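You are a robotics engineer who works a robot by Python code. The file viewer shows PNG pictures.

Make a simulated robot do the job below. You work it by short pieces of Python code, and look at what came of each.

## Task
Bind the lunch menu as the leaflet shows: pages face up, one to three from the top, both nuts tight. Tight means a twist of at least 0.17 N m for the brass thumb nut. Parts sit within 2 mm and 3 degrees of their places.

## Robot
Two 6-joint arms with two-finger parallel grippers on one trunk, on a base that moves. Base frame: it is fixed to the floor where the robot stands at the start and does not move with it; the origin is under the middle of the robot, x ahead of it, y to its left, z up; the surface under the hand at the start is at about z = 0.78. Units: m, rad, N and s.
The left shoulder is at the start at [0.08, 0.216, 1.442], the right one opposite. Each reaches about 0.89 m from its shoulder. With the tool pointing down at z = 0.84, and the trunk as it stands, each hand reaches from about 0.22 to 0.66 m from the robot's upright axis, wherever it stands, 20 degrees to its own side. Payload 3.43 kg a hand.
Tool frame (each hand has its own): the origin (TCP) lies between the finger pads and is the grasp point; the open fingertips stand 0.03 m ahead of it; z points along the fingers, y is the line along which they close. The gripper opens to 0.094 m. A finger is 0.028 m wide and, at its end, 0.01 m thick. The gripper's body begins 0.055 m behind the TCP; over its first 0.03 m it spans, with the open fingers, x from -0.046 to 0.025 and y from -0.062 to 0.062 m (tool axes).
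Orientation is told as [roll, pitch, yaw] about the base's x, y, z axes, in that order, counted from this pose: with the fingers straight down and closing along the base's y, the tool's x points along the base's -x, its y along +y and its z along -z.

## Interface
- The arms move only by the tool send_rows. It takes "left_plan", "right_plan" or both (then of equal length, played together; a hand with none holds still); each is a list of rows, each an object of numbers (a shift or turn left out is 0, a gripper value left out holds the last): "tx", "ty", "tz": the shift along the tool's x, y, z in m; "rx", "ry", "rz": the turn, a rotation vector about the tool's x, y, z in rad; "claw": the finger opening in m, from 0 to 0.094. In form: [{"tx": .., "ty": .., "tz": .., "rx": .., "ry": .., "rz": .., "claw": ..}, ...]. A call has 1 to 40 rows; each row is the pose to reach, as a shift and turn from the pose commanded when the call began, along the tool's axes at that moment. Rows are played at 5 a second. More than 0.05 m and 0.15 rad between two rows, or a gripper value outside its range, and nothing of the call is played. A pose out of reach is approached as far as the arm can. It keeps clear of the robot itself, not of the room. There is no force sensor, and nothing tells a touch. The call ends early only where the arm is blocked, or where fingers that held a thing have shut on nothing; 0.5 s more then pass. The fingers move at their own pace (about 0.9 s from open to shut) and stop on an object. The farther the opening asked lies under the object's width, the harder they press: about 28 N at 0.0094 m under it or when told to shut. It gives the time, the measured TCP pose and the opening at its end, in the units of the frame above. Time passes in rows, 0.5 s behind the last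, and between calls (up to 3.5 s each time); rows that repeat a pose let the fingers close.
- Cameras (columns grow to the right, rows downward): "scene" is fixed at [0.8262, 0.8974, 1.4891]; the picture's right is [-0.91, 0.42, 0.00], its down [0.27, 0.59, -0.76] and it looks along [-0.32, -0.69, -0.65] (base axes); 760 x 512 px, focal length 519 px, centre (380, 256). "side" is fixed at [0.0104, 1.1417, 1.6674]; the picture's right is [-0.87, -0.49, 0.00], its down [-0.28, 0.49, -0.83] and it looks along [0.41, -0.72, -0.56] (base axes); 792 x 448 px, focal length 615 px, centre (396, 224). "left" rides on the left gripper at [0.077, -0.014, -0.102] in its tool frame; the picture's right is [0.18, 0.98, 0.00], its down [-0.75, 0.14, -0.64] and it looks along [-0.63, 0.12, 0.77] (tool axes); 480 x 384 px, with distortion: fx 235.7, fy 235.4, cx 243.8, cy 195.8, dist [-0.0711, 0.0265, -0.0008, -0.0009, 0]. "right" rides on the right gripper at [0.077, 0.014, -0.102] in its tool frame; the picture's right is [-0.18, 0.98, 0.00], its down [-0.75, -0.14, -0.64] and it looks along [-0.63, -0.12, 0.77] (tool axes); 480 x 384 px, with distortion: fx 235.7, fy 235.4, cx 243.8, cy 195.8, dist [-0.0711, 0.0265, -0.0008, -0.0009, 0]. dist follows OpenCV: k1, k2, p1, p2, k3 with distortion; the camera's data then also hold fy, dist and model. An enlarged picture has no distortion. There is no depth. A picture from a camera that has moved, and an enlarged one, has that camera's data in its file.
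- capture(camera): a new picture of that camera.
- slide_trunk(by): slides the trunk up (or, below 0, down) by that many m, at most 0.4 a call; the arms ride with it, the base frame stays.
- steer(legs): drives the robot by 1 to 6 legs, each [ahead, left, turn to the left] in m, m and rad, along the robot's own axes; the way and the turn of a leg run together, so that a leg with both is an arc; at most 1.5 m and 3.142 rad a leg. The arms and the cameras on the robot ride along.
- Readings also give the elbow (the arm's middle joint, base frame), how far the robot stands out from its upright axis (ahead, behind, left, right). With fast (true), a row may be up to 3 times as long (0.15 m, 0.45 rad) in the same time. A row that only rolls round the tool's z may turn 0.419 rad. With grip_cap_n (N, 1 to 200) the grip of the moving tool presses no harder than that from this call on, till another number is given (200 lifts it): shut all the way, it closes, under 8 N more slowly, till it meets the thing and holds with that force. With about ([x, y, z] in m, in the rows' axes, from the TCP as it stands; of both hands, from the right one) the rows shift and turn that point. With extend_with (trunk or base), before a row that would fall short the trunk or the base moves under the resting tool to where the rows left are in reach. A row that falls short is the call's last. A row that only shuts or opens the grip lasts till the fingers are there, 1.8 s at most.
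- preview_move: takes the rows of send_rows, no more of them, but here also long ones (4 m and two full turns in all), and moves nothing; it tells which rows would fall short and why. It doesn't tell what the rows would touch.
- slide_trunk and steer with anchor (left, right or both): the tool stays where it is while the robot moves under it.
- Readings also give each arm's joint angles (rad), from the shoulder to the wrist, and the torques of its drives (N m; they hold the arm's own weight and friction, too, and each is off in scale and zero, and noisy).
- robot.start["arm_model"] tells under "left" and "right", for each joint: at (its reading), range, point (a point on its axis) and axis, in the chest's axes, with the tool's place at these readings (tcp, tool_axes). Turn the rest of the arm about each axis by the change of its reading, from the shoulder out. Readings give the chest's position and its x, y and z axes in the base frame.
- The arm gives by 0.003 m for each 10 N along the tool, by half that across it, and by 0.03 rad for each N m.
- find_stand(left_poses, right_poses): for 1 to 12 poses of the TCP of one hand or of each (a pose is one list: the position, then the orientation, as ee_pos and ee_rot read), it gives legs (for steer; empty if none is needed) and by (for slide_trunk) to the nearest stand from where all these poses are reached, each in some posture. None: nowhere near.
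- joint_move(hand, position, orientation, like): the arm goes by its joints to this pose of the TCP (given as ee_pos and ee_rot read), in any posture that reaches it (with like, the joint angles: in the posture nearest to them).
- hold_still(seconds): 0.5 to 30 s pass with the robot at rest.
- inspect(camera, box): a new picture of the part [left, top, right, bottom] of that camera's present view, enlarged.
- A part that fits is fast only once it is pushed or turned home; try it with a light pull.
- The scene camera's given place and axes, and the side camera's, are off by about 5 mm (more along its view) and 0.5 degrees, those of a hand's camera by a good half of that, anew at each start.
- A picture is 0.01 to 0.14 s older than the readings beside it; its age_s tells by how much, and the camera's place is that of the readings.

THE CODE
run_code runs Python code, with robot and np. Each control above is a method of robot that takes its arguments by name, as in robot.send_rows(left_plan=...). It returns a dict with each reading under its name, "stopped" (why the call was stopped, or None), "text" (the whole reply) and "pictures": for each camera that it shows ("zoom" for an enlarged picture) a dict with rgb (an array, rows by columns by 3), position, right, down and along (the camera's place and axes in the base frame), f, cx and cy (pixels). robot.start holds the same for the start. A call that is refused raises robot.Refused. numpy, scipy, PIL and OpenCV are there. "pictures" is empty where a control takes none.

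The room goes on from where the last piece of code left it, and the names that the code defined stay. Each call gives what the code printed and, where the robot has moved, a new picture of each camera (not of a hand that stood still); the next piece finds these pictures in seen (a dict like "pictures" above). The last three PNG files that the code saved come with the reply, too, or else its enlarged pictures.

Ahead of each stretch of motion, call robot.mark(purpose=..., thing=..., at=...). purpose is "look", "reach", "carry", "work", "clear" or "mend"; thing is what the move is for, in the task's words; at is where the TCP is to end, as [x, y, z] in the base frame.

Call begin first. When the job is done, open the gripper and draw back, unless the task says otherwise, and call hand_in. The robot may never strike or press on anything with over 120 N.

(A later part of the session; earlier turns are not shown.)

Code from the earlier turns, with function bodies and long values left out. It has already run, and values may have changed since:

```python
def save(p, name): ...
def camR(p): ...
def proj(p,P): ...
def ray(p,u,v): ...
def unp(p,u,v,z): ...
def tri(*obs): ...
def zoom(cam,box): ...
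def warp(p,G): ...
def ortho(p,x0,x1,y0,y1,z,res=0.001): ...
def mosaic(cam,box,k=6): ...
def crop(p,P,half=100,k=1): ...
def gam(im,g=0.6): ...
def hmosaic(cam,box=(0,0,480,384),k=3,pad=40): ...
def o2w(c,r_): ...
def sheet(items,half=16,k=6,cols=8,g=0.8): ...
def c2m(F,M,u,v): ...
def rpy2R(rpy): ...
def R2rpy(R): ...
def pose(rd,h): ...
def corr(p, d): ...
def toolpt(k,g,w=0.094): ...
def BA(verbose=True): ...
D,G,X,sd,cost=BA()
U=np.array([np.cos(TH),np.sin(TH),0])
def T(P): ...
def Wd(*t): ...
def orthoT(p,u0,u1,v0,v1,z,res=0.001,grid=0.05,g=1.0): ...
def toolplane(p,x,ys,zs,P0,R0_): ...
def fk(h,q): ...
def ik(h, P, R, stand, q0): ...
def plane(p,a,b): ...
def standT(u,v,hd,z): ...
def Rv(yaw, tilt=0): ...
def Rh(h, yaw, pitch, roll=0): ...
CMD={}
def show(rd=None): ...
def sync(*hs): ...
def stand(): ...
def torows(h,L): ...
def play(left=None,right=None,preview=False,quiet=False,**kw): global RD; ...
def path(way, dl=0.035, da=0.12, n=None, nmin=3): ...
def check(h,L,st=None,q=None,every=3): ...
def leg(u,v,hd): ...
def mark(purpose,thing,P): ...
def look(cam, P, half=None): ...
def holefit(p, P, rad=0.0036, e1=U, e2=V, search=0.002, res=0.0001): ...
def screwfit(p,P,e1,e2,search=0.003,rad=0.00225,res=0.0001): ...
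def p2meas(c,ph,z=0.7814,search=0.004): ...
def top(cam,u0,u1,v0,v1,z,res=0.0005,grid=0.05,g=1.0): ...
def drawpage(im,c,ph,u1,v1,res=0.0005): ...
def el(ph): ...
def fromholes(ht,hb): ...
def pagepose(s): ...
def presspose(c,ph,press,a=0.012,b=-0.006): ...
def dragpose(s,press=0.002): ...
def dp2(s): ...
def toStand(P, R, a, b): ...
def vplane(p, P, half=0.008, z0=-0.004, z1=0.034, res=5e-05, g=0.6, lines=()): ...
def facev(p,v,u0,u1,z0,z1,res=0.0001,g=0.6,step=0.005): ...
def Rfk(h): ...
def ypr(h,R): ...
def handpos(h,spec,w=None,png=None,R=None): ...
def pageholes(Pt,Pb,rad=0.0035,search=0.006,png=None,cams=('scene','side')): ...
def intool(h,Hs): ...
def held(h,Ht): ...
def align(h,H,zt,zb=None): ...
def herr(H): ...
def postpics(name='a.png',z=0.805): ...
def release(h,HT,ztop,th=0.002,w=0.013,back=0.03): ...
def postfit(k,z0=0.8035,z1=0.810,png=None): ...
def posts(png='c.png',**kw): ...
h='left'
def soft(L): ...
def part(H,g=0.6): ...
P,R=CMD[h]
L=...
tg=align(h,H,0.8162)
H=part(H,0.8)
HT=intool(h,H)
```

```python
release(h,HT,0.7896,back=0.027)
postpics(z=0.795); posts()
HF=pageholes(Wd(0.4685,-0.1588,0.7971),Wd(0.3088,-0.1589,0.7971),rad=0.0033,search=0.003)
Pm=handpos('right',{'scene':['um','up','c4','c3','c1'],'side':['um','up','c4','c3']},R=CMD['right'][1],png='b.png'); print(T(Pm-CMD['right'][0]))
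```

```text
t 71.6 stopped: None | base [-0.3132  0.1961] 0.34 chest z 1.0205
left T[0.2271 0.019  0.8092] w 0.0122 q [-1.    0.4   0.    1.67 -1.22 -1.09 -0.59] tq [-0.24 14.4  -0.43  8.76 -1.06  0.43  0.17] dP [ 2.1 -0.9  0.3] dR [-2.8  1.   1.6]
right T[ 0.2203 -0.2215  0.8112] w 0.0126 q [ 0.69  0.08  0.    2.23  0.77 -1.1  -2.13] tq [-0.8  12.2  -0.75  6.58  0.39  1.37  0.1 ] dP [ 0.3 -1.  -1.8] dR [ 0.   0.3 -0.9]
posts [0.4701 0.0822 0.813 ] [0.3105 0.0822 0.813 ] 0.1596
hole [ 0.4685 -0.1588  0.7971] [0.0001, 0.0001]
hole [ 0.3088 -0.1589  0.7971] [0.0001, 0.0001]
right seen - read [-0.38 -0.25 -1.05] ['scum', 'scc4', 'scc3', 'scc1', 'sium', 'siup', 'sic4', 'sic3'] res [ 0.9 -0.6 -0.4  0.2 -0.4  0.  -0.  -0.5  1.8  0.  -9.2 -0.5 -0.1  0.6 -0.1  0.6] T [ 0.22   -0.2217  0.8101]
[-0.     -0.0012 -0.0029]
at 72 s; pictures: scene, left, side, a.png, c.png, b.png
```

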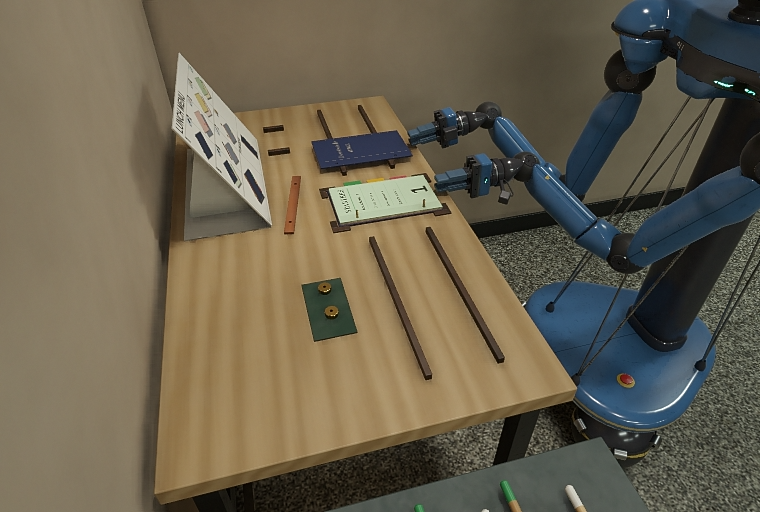

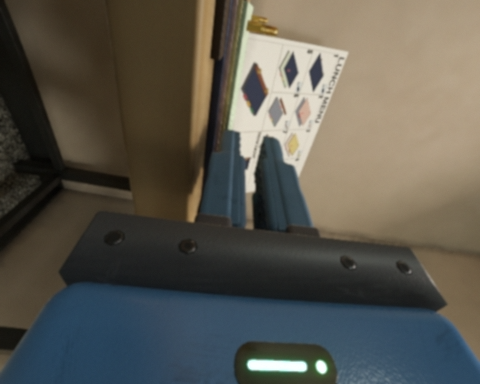

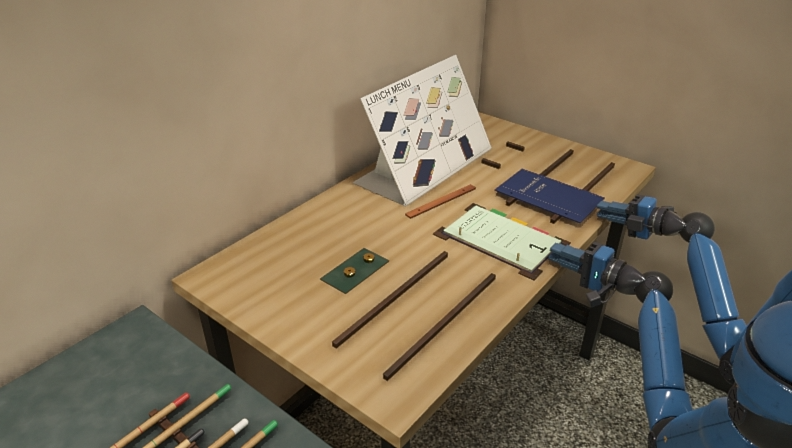

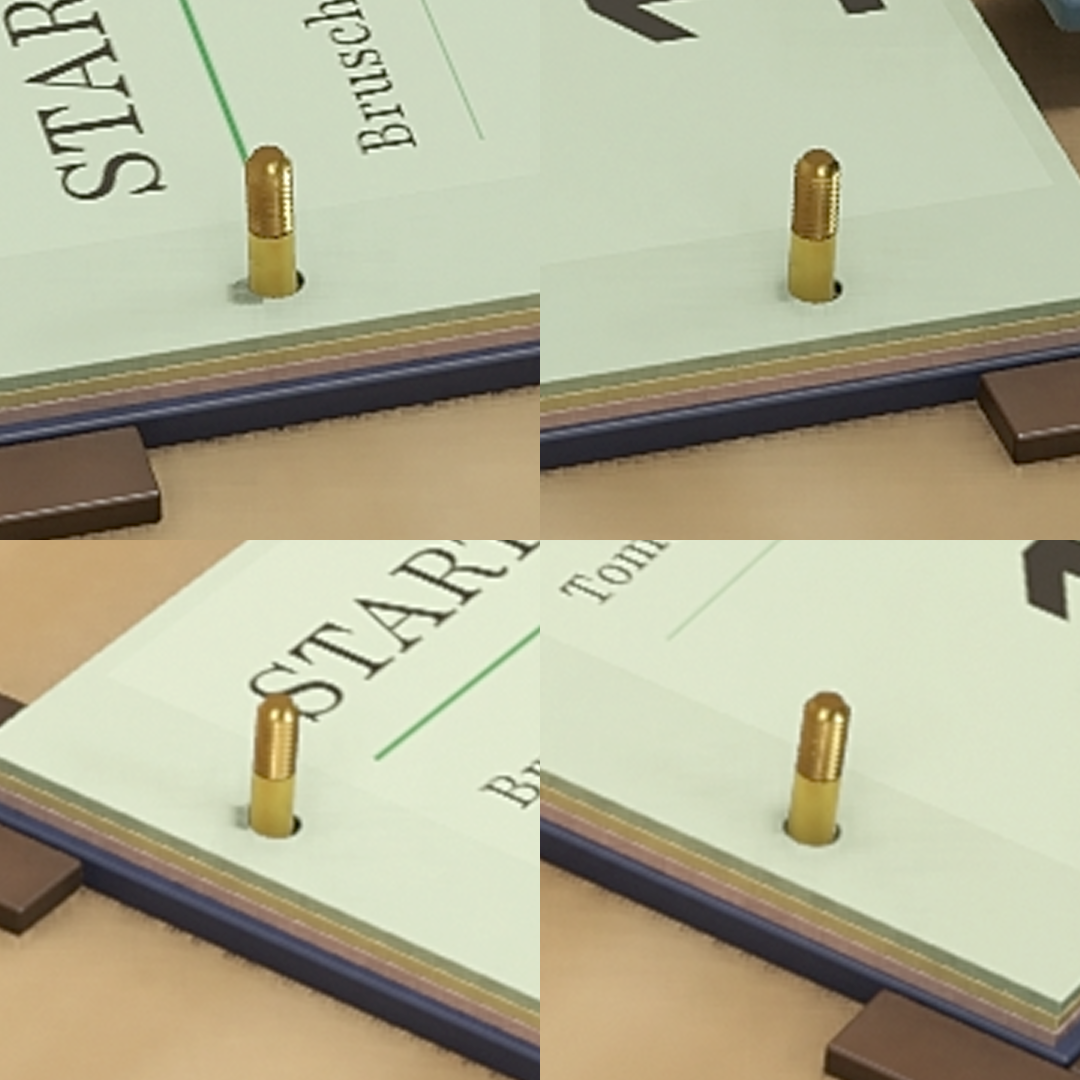

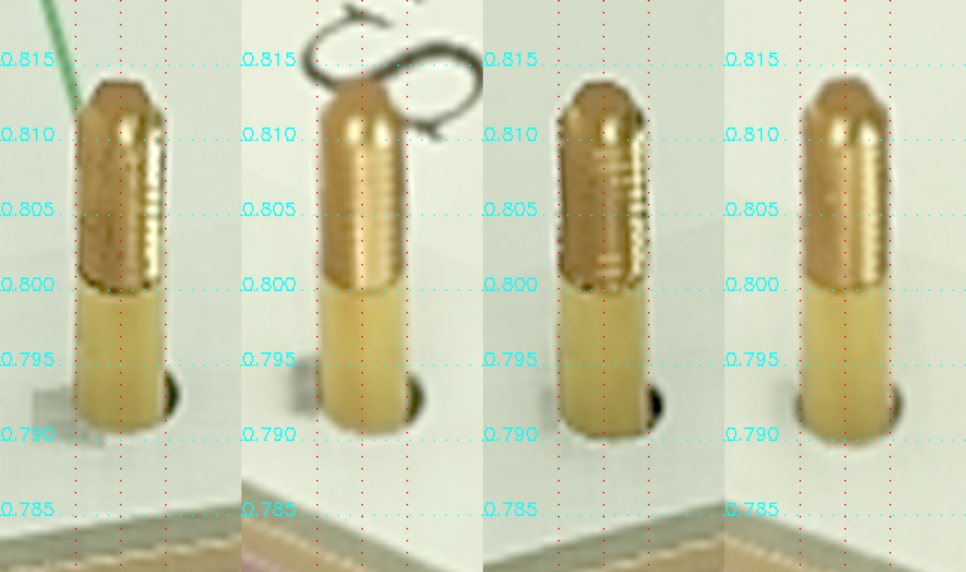

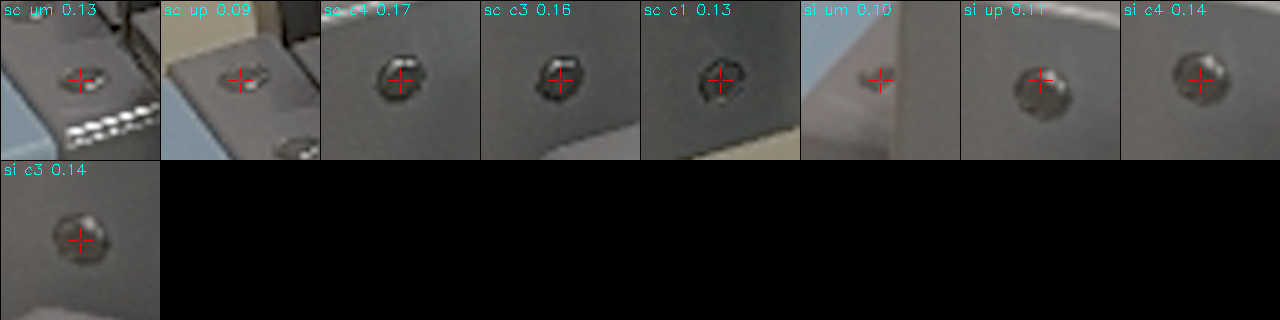

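```python
h='right'; THING='front cover'
P,R=CMD['left']
LL=path([(P,R,None),(P+Wd(-0.003,0.02,0.012),Rh('left',0,6),None),(Wd(0.225,0.42,0.835),Rh('left',0,14),None)],dl=0.045)
LR=path([(*CMD[h],None),(Wd(0.229,-0.2195,0.8047),Rh(h,0,10),None)],n=len(LL)-3)
mark('reach','front cover',Wd(0.255,-0.2205,0.802))
play(left=LL,right=LR)
SPR={'scene':['um','up','c4','c3','c1'],'side':['c4','c3']}
Pm=handpos('right',SPR,R=CMD['right'][1]); print(T(Pm-CMD['right'][0]))
save(gam(zoom('right',[190,70,310,166])['rgb'],0.6),'a.png')
```

```text
t 74.2 stopped: None | base [-0.3131  0.1961] 0.34 chest z 1.0205
left T[0.2319 0.4179 0.8391] w 0.0122 q [ 0.01  0.02  0.    2.47  0.03 -1.16 -1.59] tq [-0.54  8.39 -0.67  7.71  0.02  0.84  0.12] dP [ 6.9 -2.1  4.1] dR [ 0.   3.5 -4.4]
right T[ 0.2307 -0.2212  0.8039] w 0.0126 q [ 0.67  0.08  0.    2.2   0.76 -1.07 -2.13] tq [-0.78 12.23 -0.56  6.55  0.35  1.37  0.01] dP [ 1.7 -1.7 -0.8] dR [ 0.   0.3 -0.9]
right seen - read [-0.82  0.88 -0.78] ['scum', 'scup', 'scc4', 'scc3', 'scc1', 'sic4', 'sic3'] res [ 0.4 -0.6  0.6 -0.3 -0.5  0.2 -0.5  0.  -0.2 -0.9 -0.2  0.6 -0.1  0.4] T [ 0.2299 -0.2204  0.8031]
[ 0.0009 -0.0009 -0.0016]
at 74 s; pictures: scene, right, left, side, a.png
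```

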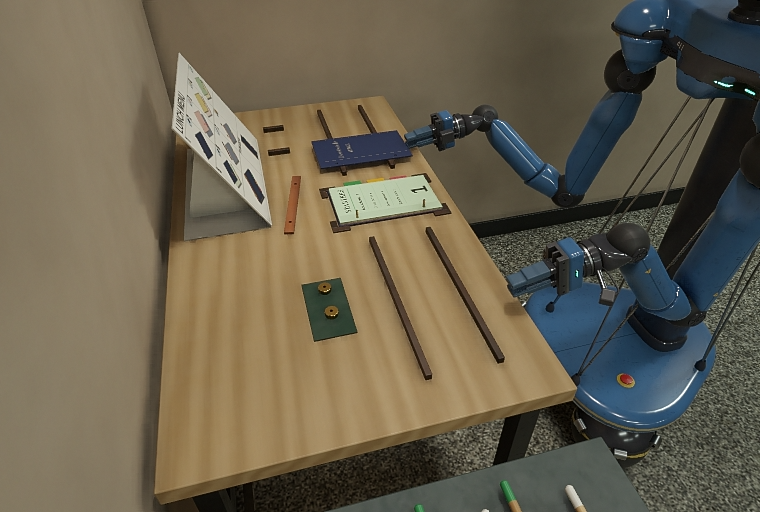

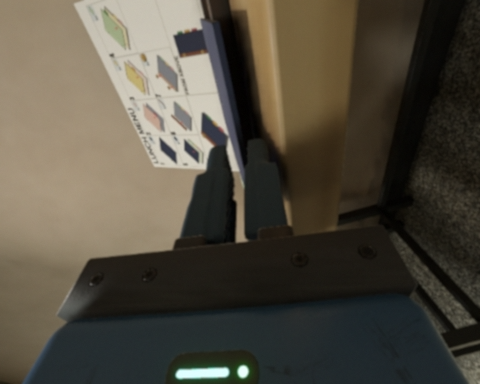

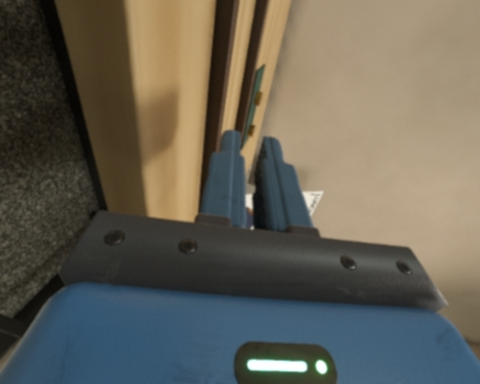

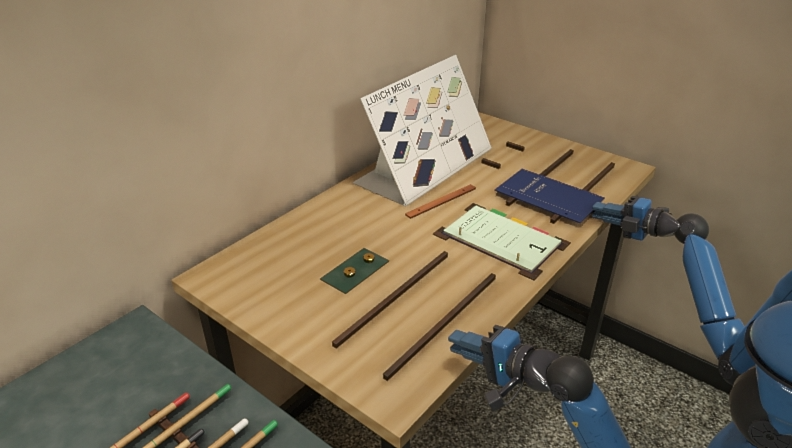

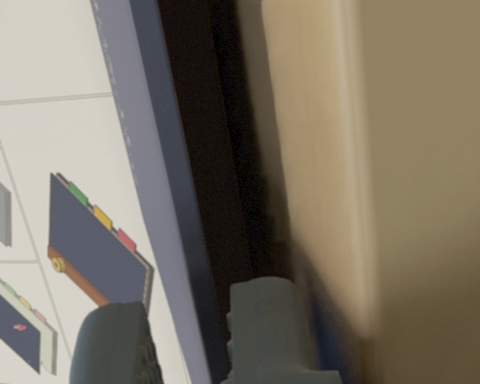

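```python
zc=0.8038; vv=-0.2195
L=[(Wd(0.232,vv,zc),Rh(h,0,10),None),(Wd(0.240,vv,zc),Rh(h,0,10),None),(Wd(0.250,vv,zc),Rh(h,0,10),None),(Wd(0.2555,vv,zc),Rh(h,0,9.5),None),(Wd(0.255,vv,zc+0.0005),Rh(h,0,6),None),(Wd(0.2545,vv,zc+0.0015),Rh(h,0,2.2),None),(Wd(0.2545,vv,zc+0.0015),Rh(h,0,2.2),0.0)]
play(right=L)
H=pageholes(HF[0]+0.004*U,HF[1]+0.004*U+[0,0,0.005],rad=0.0033,png='a.png')
save(gam(look('scene',Wd(0.28,-0.2,0.795))['rgb'],0.7),'b.png')
```

```text
t 76.3 stopped: None | base [-0.3131  0.1961] 0.34 chest z 1.0205
left T[0.2318 0.4181 0.838 ] w 0.0122 q [ 0.01  0.02  0.    2.46  0.02 -1.16 -1.58] tq [-0.28  8.02 -0.79  7.23  0.09  0.87  0.07] dP [ 6.8 -1.9  3. ] dR [-1.   0.5 -4.4]
right T[ 0.2539 -0.2211  0.8043] w 0.0034 q [ 0.63  0.08  0.    2.1   0.87 -0.87 -2.26] tq [-0.85 12.38 -0.78  7.72  0.35  1.44  0.01] dP [-0.6 -1.6 -1. ] dR [-2.  -0.6  1.1]
hole [ 0.4729 -0.158   0.7968] [0.0, 0.0]
hole [ 0.3134 -0.1586  0.8028] [0.0001, 0.0001]
at 76 s; pictures: scene, right, side, b.png
```

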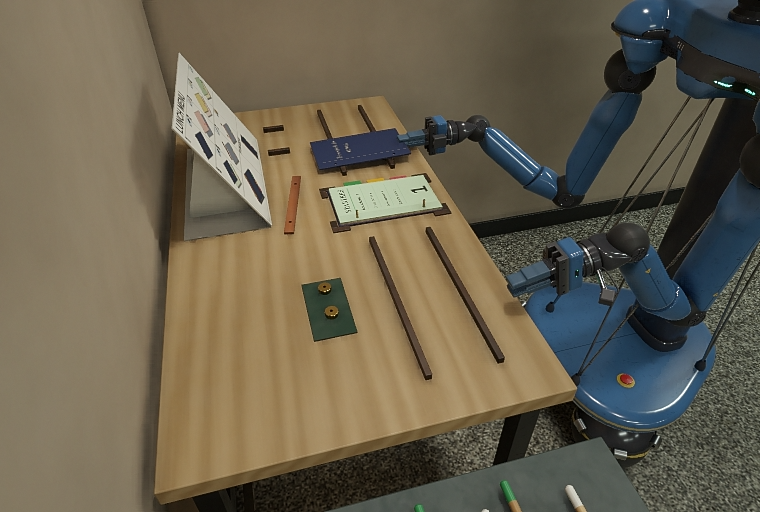

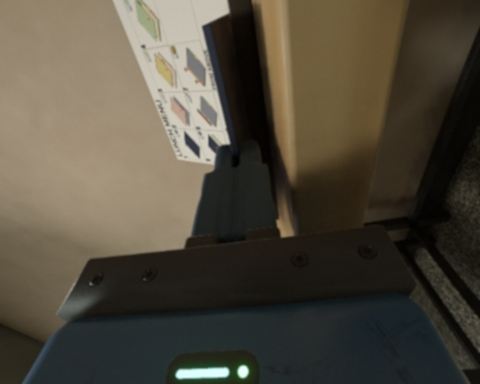

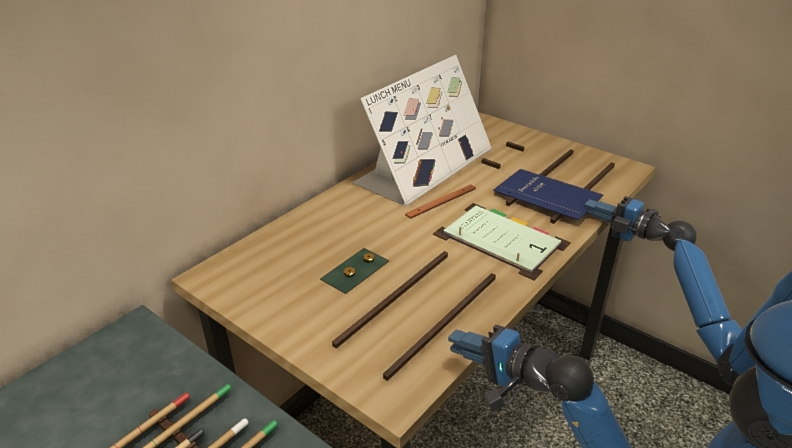

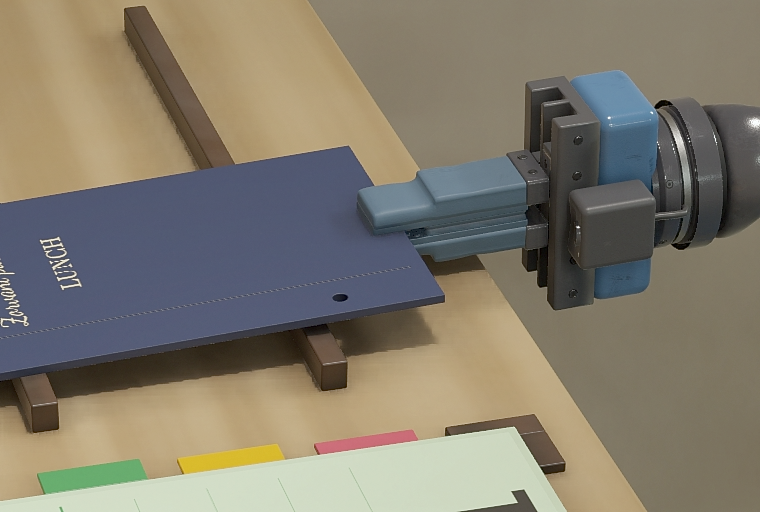

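```python
HT=intool(h,H); P,R=CMD[h]
tg=align(h,H,0.827,0.825); print(T(tg[0]),ypr(h,tg[1]))
mark('carry','front cover',tg[0]-[0,0,0.013])
L=soft(path([(P,R,None),(P+Wd(-0.001,0.008,0.018),Rh(h,0,0.2),None),(Wd(0.252,-0.12,0.834),tg[1],None),(tg[0]+Wd(0,-0.03,0.005),tg[1],None),tg],dl=0.035))
play(right=L)
H=pageholes(*held(h,HT),rad=0.0033,search=0.008); herr(H); postpics()
```

```text
[0.2513 0.0215 0.8246] [-0.22 -0.66  0.01]
t 78.8 stopped: None | base [-0.3131  0.1961] 0.34 chest z 1.0205
left T[0.2318 0.4182 0.838 ] w 0.0122 q [ 0.01  0.02  0.    2.46  0.02 -1.16 -1.58] tq [-0.08  7.66 -0.02  7.57  0.07  0.84  0.07] dP [ 6.8 -1.8  3. ] dR [-1.   0.5 -2.4]
right T[0.2502 0.0197 0.8245] w 0.0032 q [-0.13 -0.08  0.    2.31 -0.23 -0.66 -1.39] tq [-0.36 10.17 -0.68  7.79  0.    1.88 -0.14] dP [-1.1 -1.8 -0.1] dR [-0.1  0.4  0.9]
hole [0.4702 0.0809 0.8264] [0.0001, 0.0001]
hole [0.3107 0.081  0.8258] [0.0, 0.0]
hole - post mm [array([ 0.11, -1.24, 13.38]), array([ 0.17, -1.15, 12.81])]
at 79 s; pictures: scene, right, side, a.png
```

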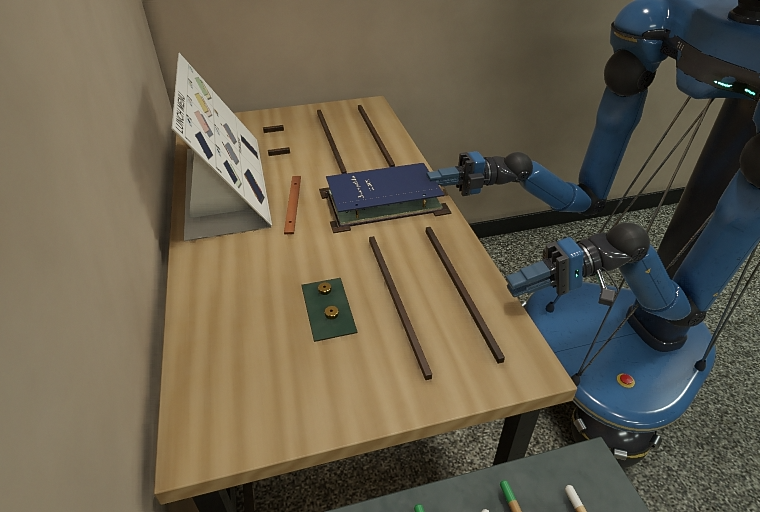

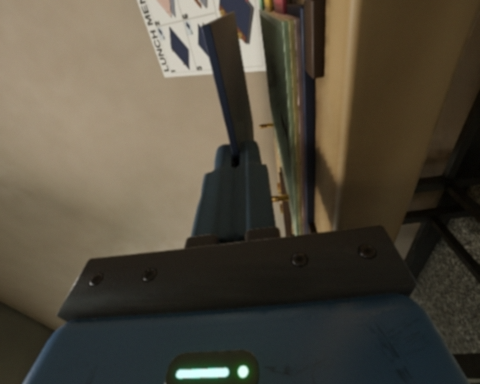

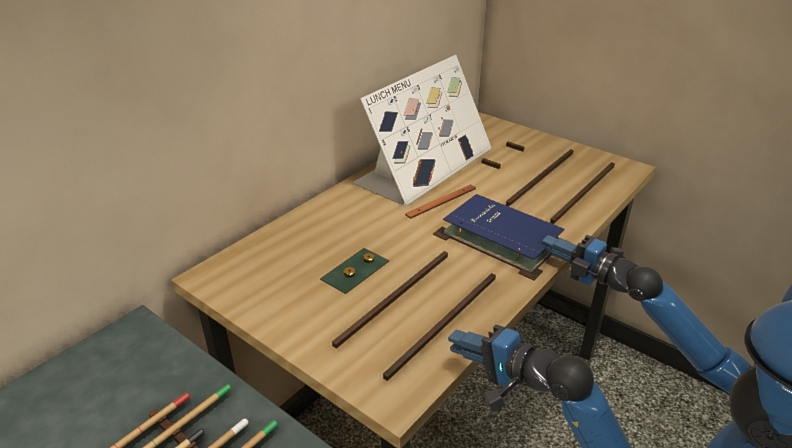

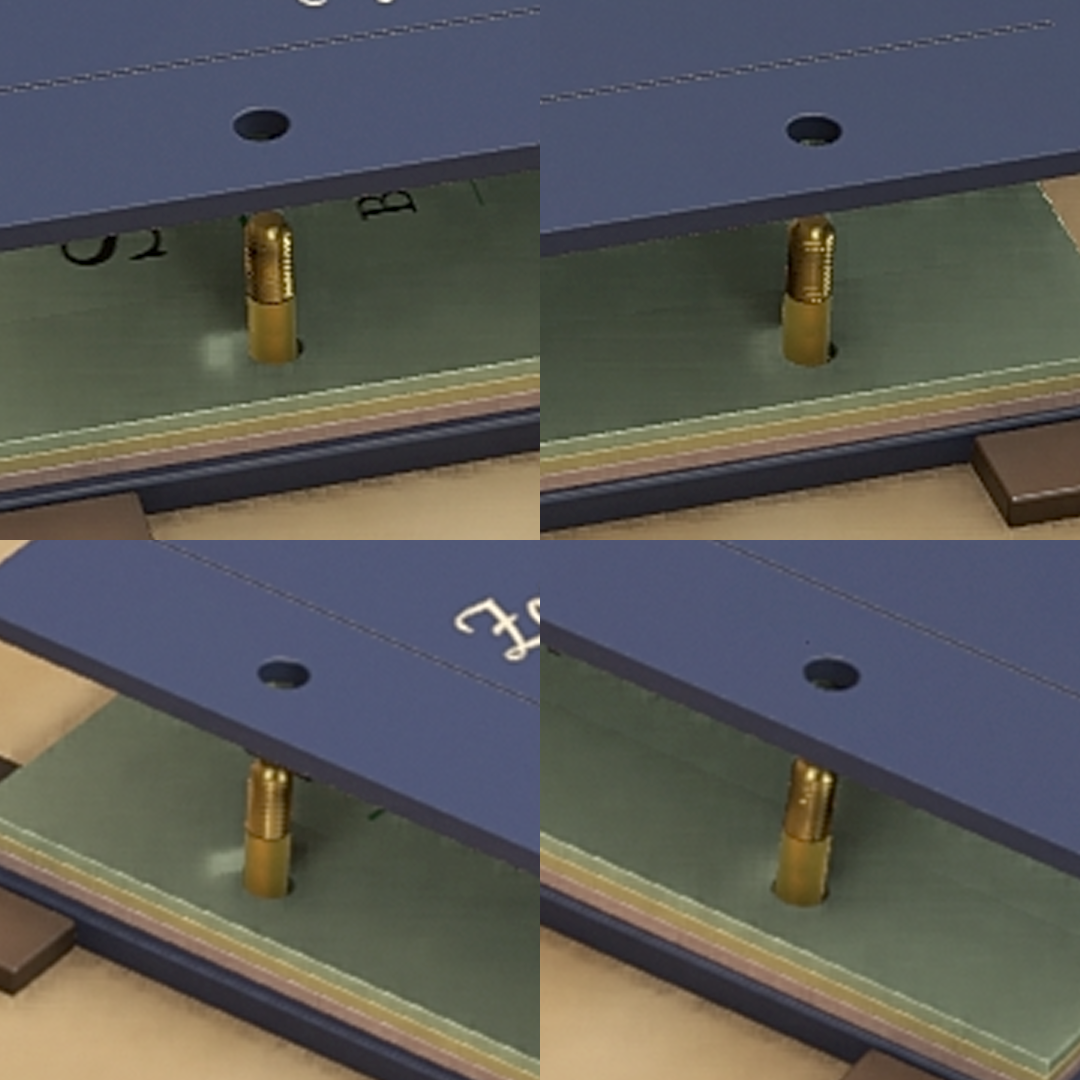

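```python
H=part(pageholes(*held(h,HT),rad=0.0033,search=0.004),0.8)
HT=intool(h,H); tg=align(h,H,0.8182)
play(right=path([(*CMD[h],None),tg],n=3),quiet=True)
H=pageholes(*held(h,HT),rad=0.0033,search=0.003); herr(H); postpics()
```

```text
hole [0.4702 0.0809 0.8264] [0.0001, 0.0001]
hole [0.3107 0.0811 0.8258] [0.0, 0.0]
hole [0.4708 0.0822 0.8169] [0.0, 0.0]
hole [0.3112 0.0821 0.8171] [0.0, 0.0]
hole - post mm [array([ 0.69, -0.02,  3.93]), array([ 0.71, -0.07,  4.06])]
at 80 s; pictures: scene, right, side, a.png
```

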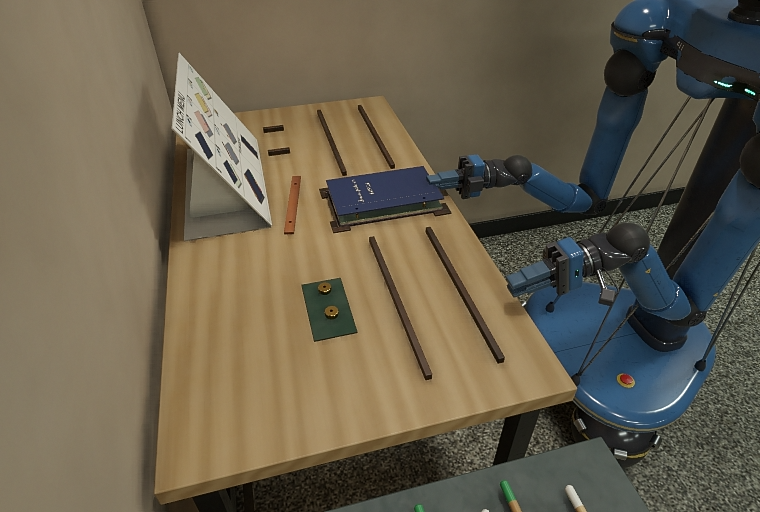

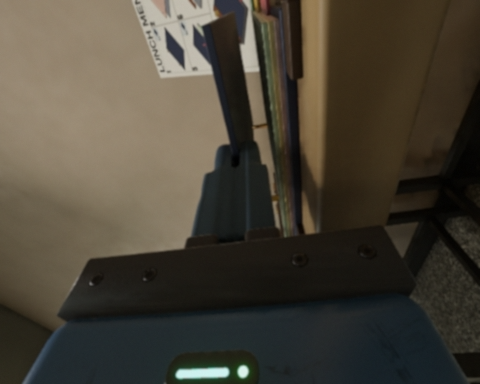

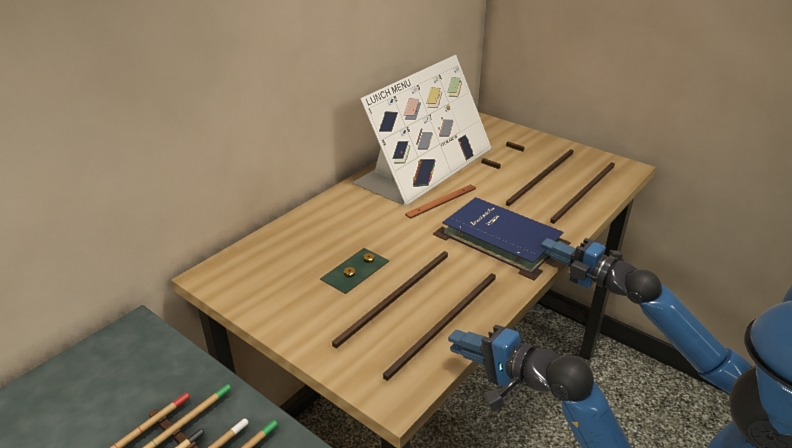

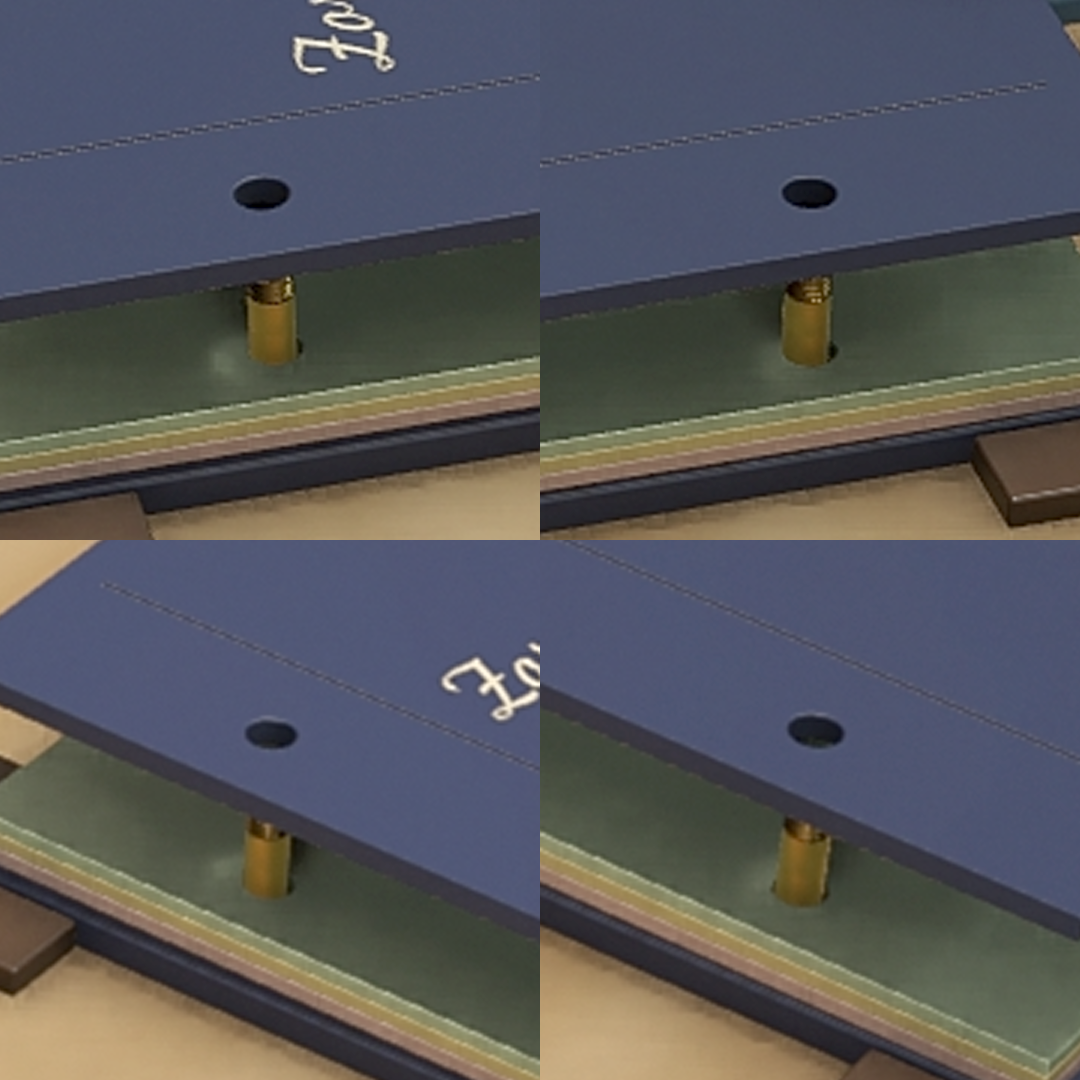

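```python
H=part(H,0.7); HT=intool(h,H)
play(right=[align(h,H,zt,zb) for zt,zb in ((0.8158,0.816),(0.814,0.8146),(0.811,0.8126),(0.807,0.8106))])
postpics()
```

```text
t 81.2 stopped: None | base [-0.3131  0.1961] 0.34 chest z 1.0205
left T[0.2317 0.4182 0.838 ] w 0.0122 q [ 0.01  0.02  0.    2.46  0.02 -1.16 -1.58] tq [-0.29  7.16 -0.48  7.54  0.13  0.81  0.09] dP [ 6.7 -1.8  3. ] dR [-1.   0.5 -2.4]
right T[0.2523 0.0198 0.811 ] w 0.0032 q [-0.13 -0.09  0.    2.3  -0.23 -0.66 -1.39] tq [-0.62 10.62 -0.43  7.75 -0.1   2.06 -0.04] dP [ 1.5 -2.7 -1. ] dR [-3.   0.1  1.6]
at 81 s; pictures: scene, right, side, a.png
```

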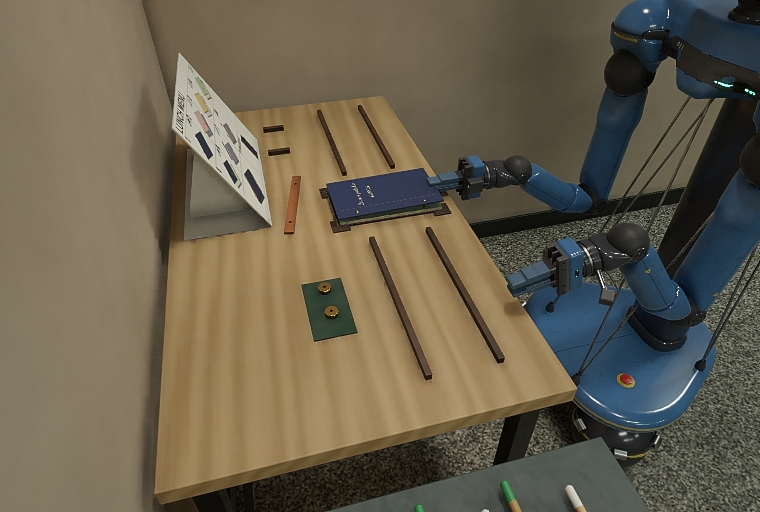

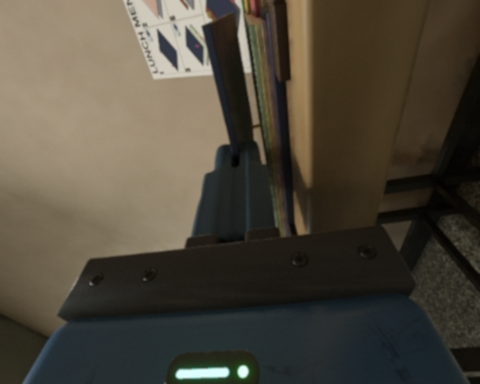

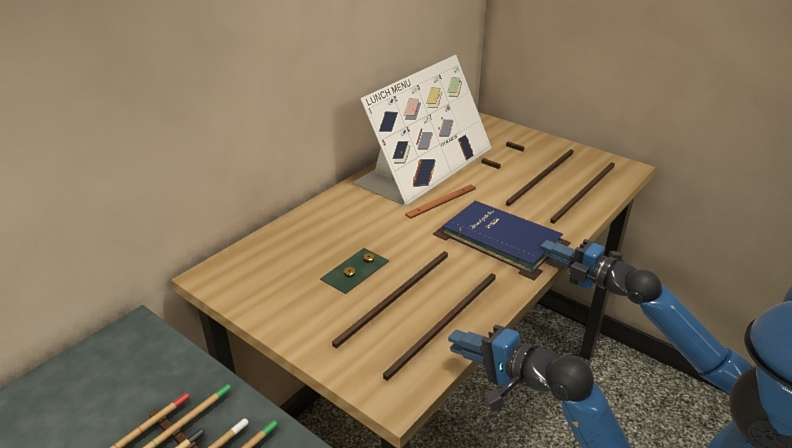

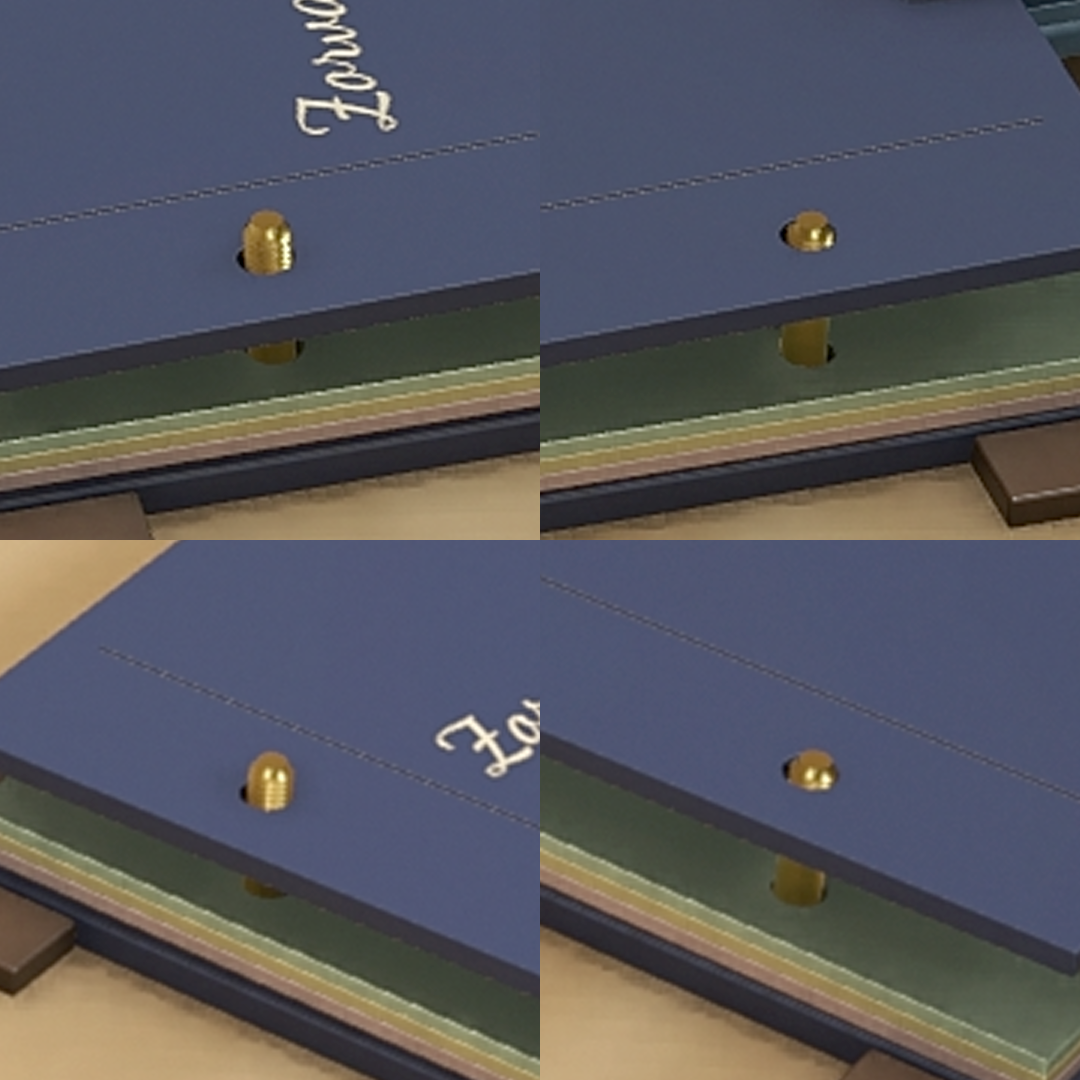

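```python
release(h,HT,0.7919,th=0.004,back=0.029)
postpics(z=0.797); posts()
HS=pageholes(X['sL'],X['sR'],rad=0.0035,search=0.003)
save(orthoT(look('scene',(X['sL']+X['sR'])/2),0.55,0.67,-0.17,0.11,0.7862,0.0002,0.02),'b.png')
```

```text
t 84.1 stopped: None | base [-0.3132  0.1961] 0.34 chest z 1.0205
left T[0.2316 0.4182 0.838 ] w 0.0122 q [ 0.01  0.02  0.    2.46  0.02 -1.16 -1.58] tq [-0.46  8.    0.13  7.45  0.1   0.88  0.06] dP [ 6.6 -1.8  3. ] dR [-1.   0.5 -4.4]
right T[0.2229 0.0202 0.812 ] w 0.0136 q [-0.15 -0.16  0.    2.38 -0.24 -0.71 -1.38] tq [-0.58  7.72 -0.7   6.91 -0.23  1.55 -0.02] dP [ 1.  -2.3 -1.1] dR [ 0.  -0.   0.6]
posts [0.4702 0.0823 0.813 ] [0.3106 0.0822 0.813 ] 0.1597
hole [0.6195 0.05   0.7861] [0.0, 0.0]
hole [ 0.5855 -0.1061  0.7861] [0.0, 0.0]
at 84 s; pictures: scene, right, side, a.png, c.png, b.png
```

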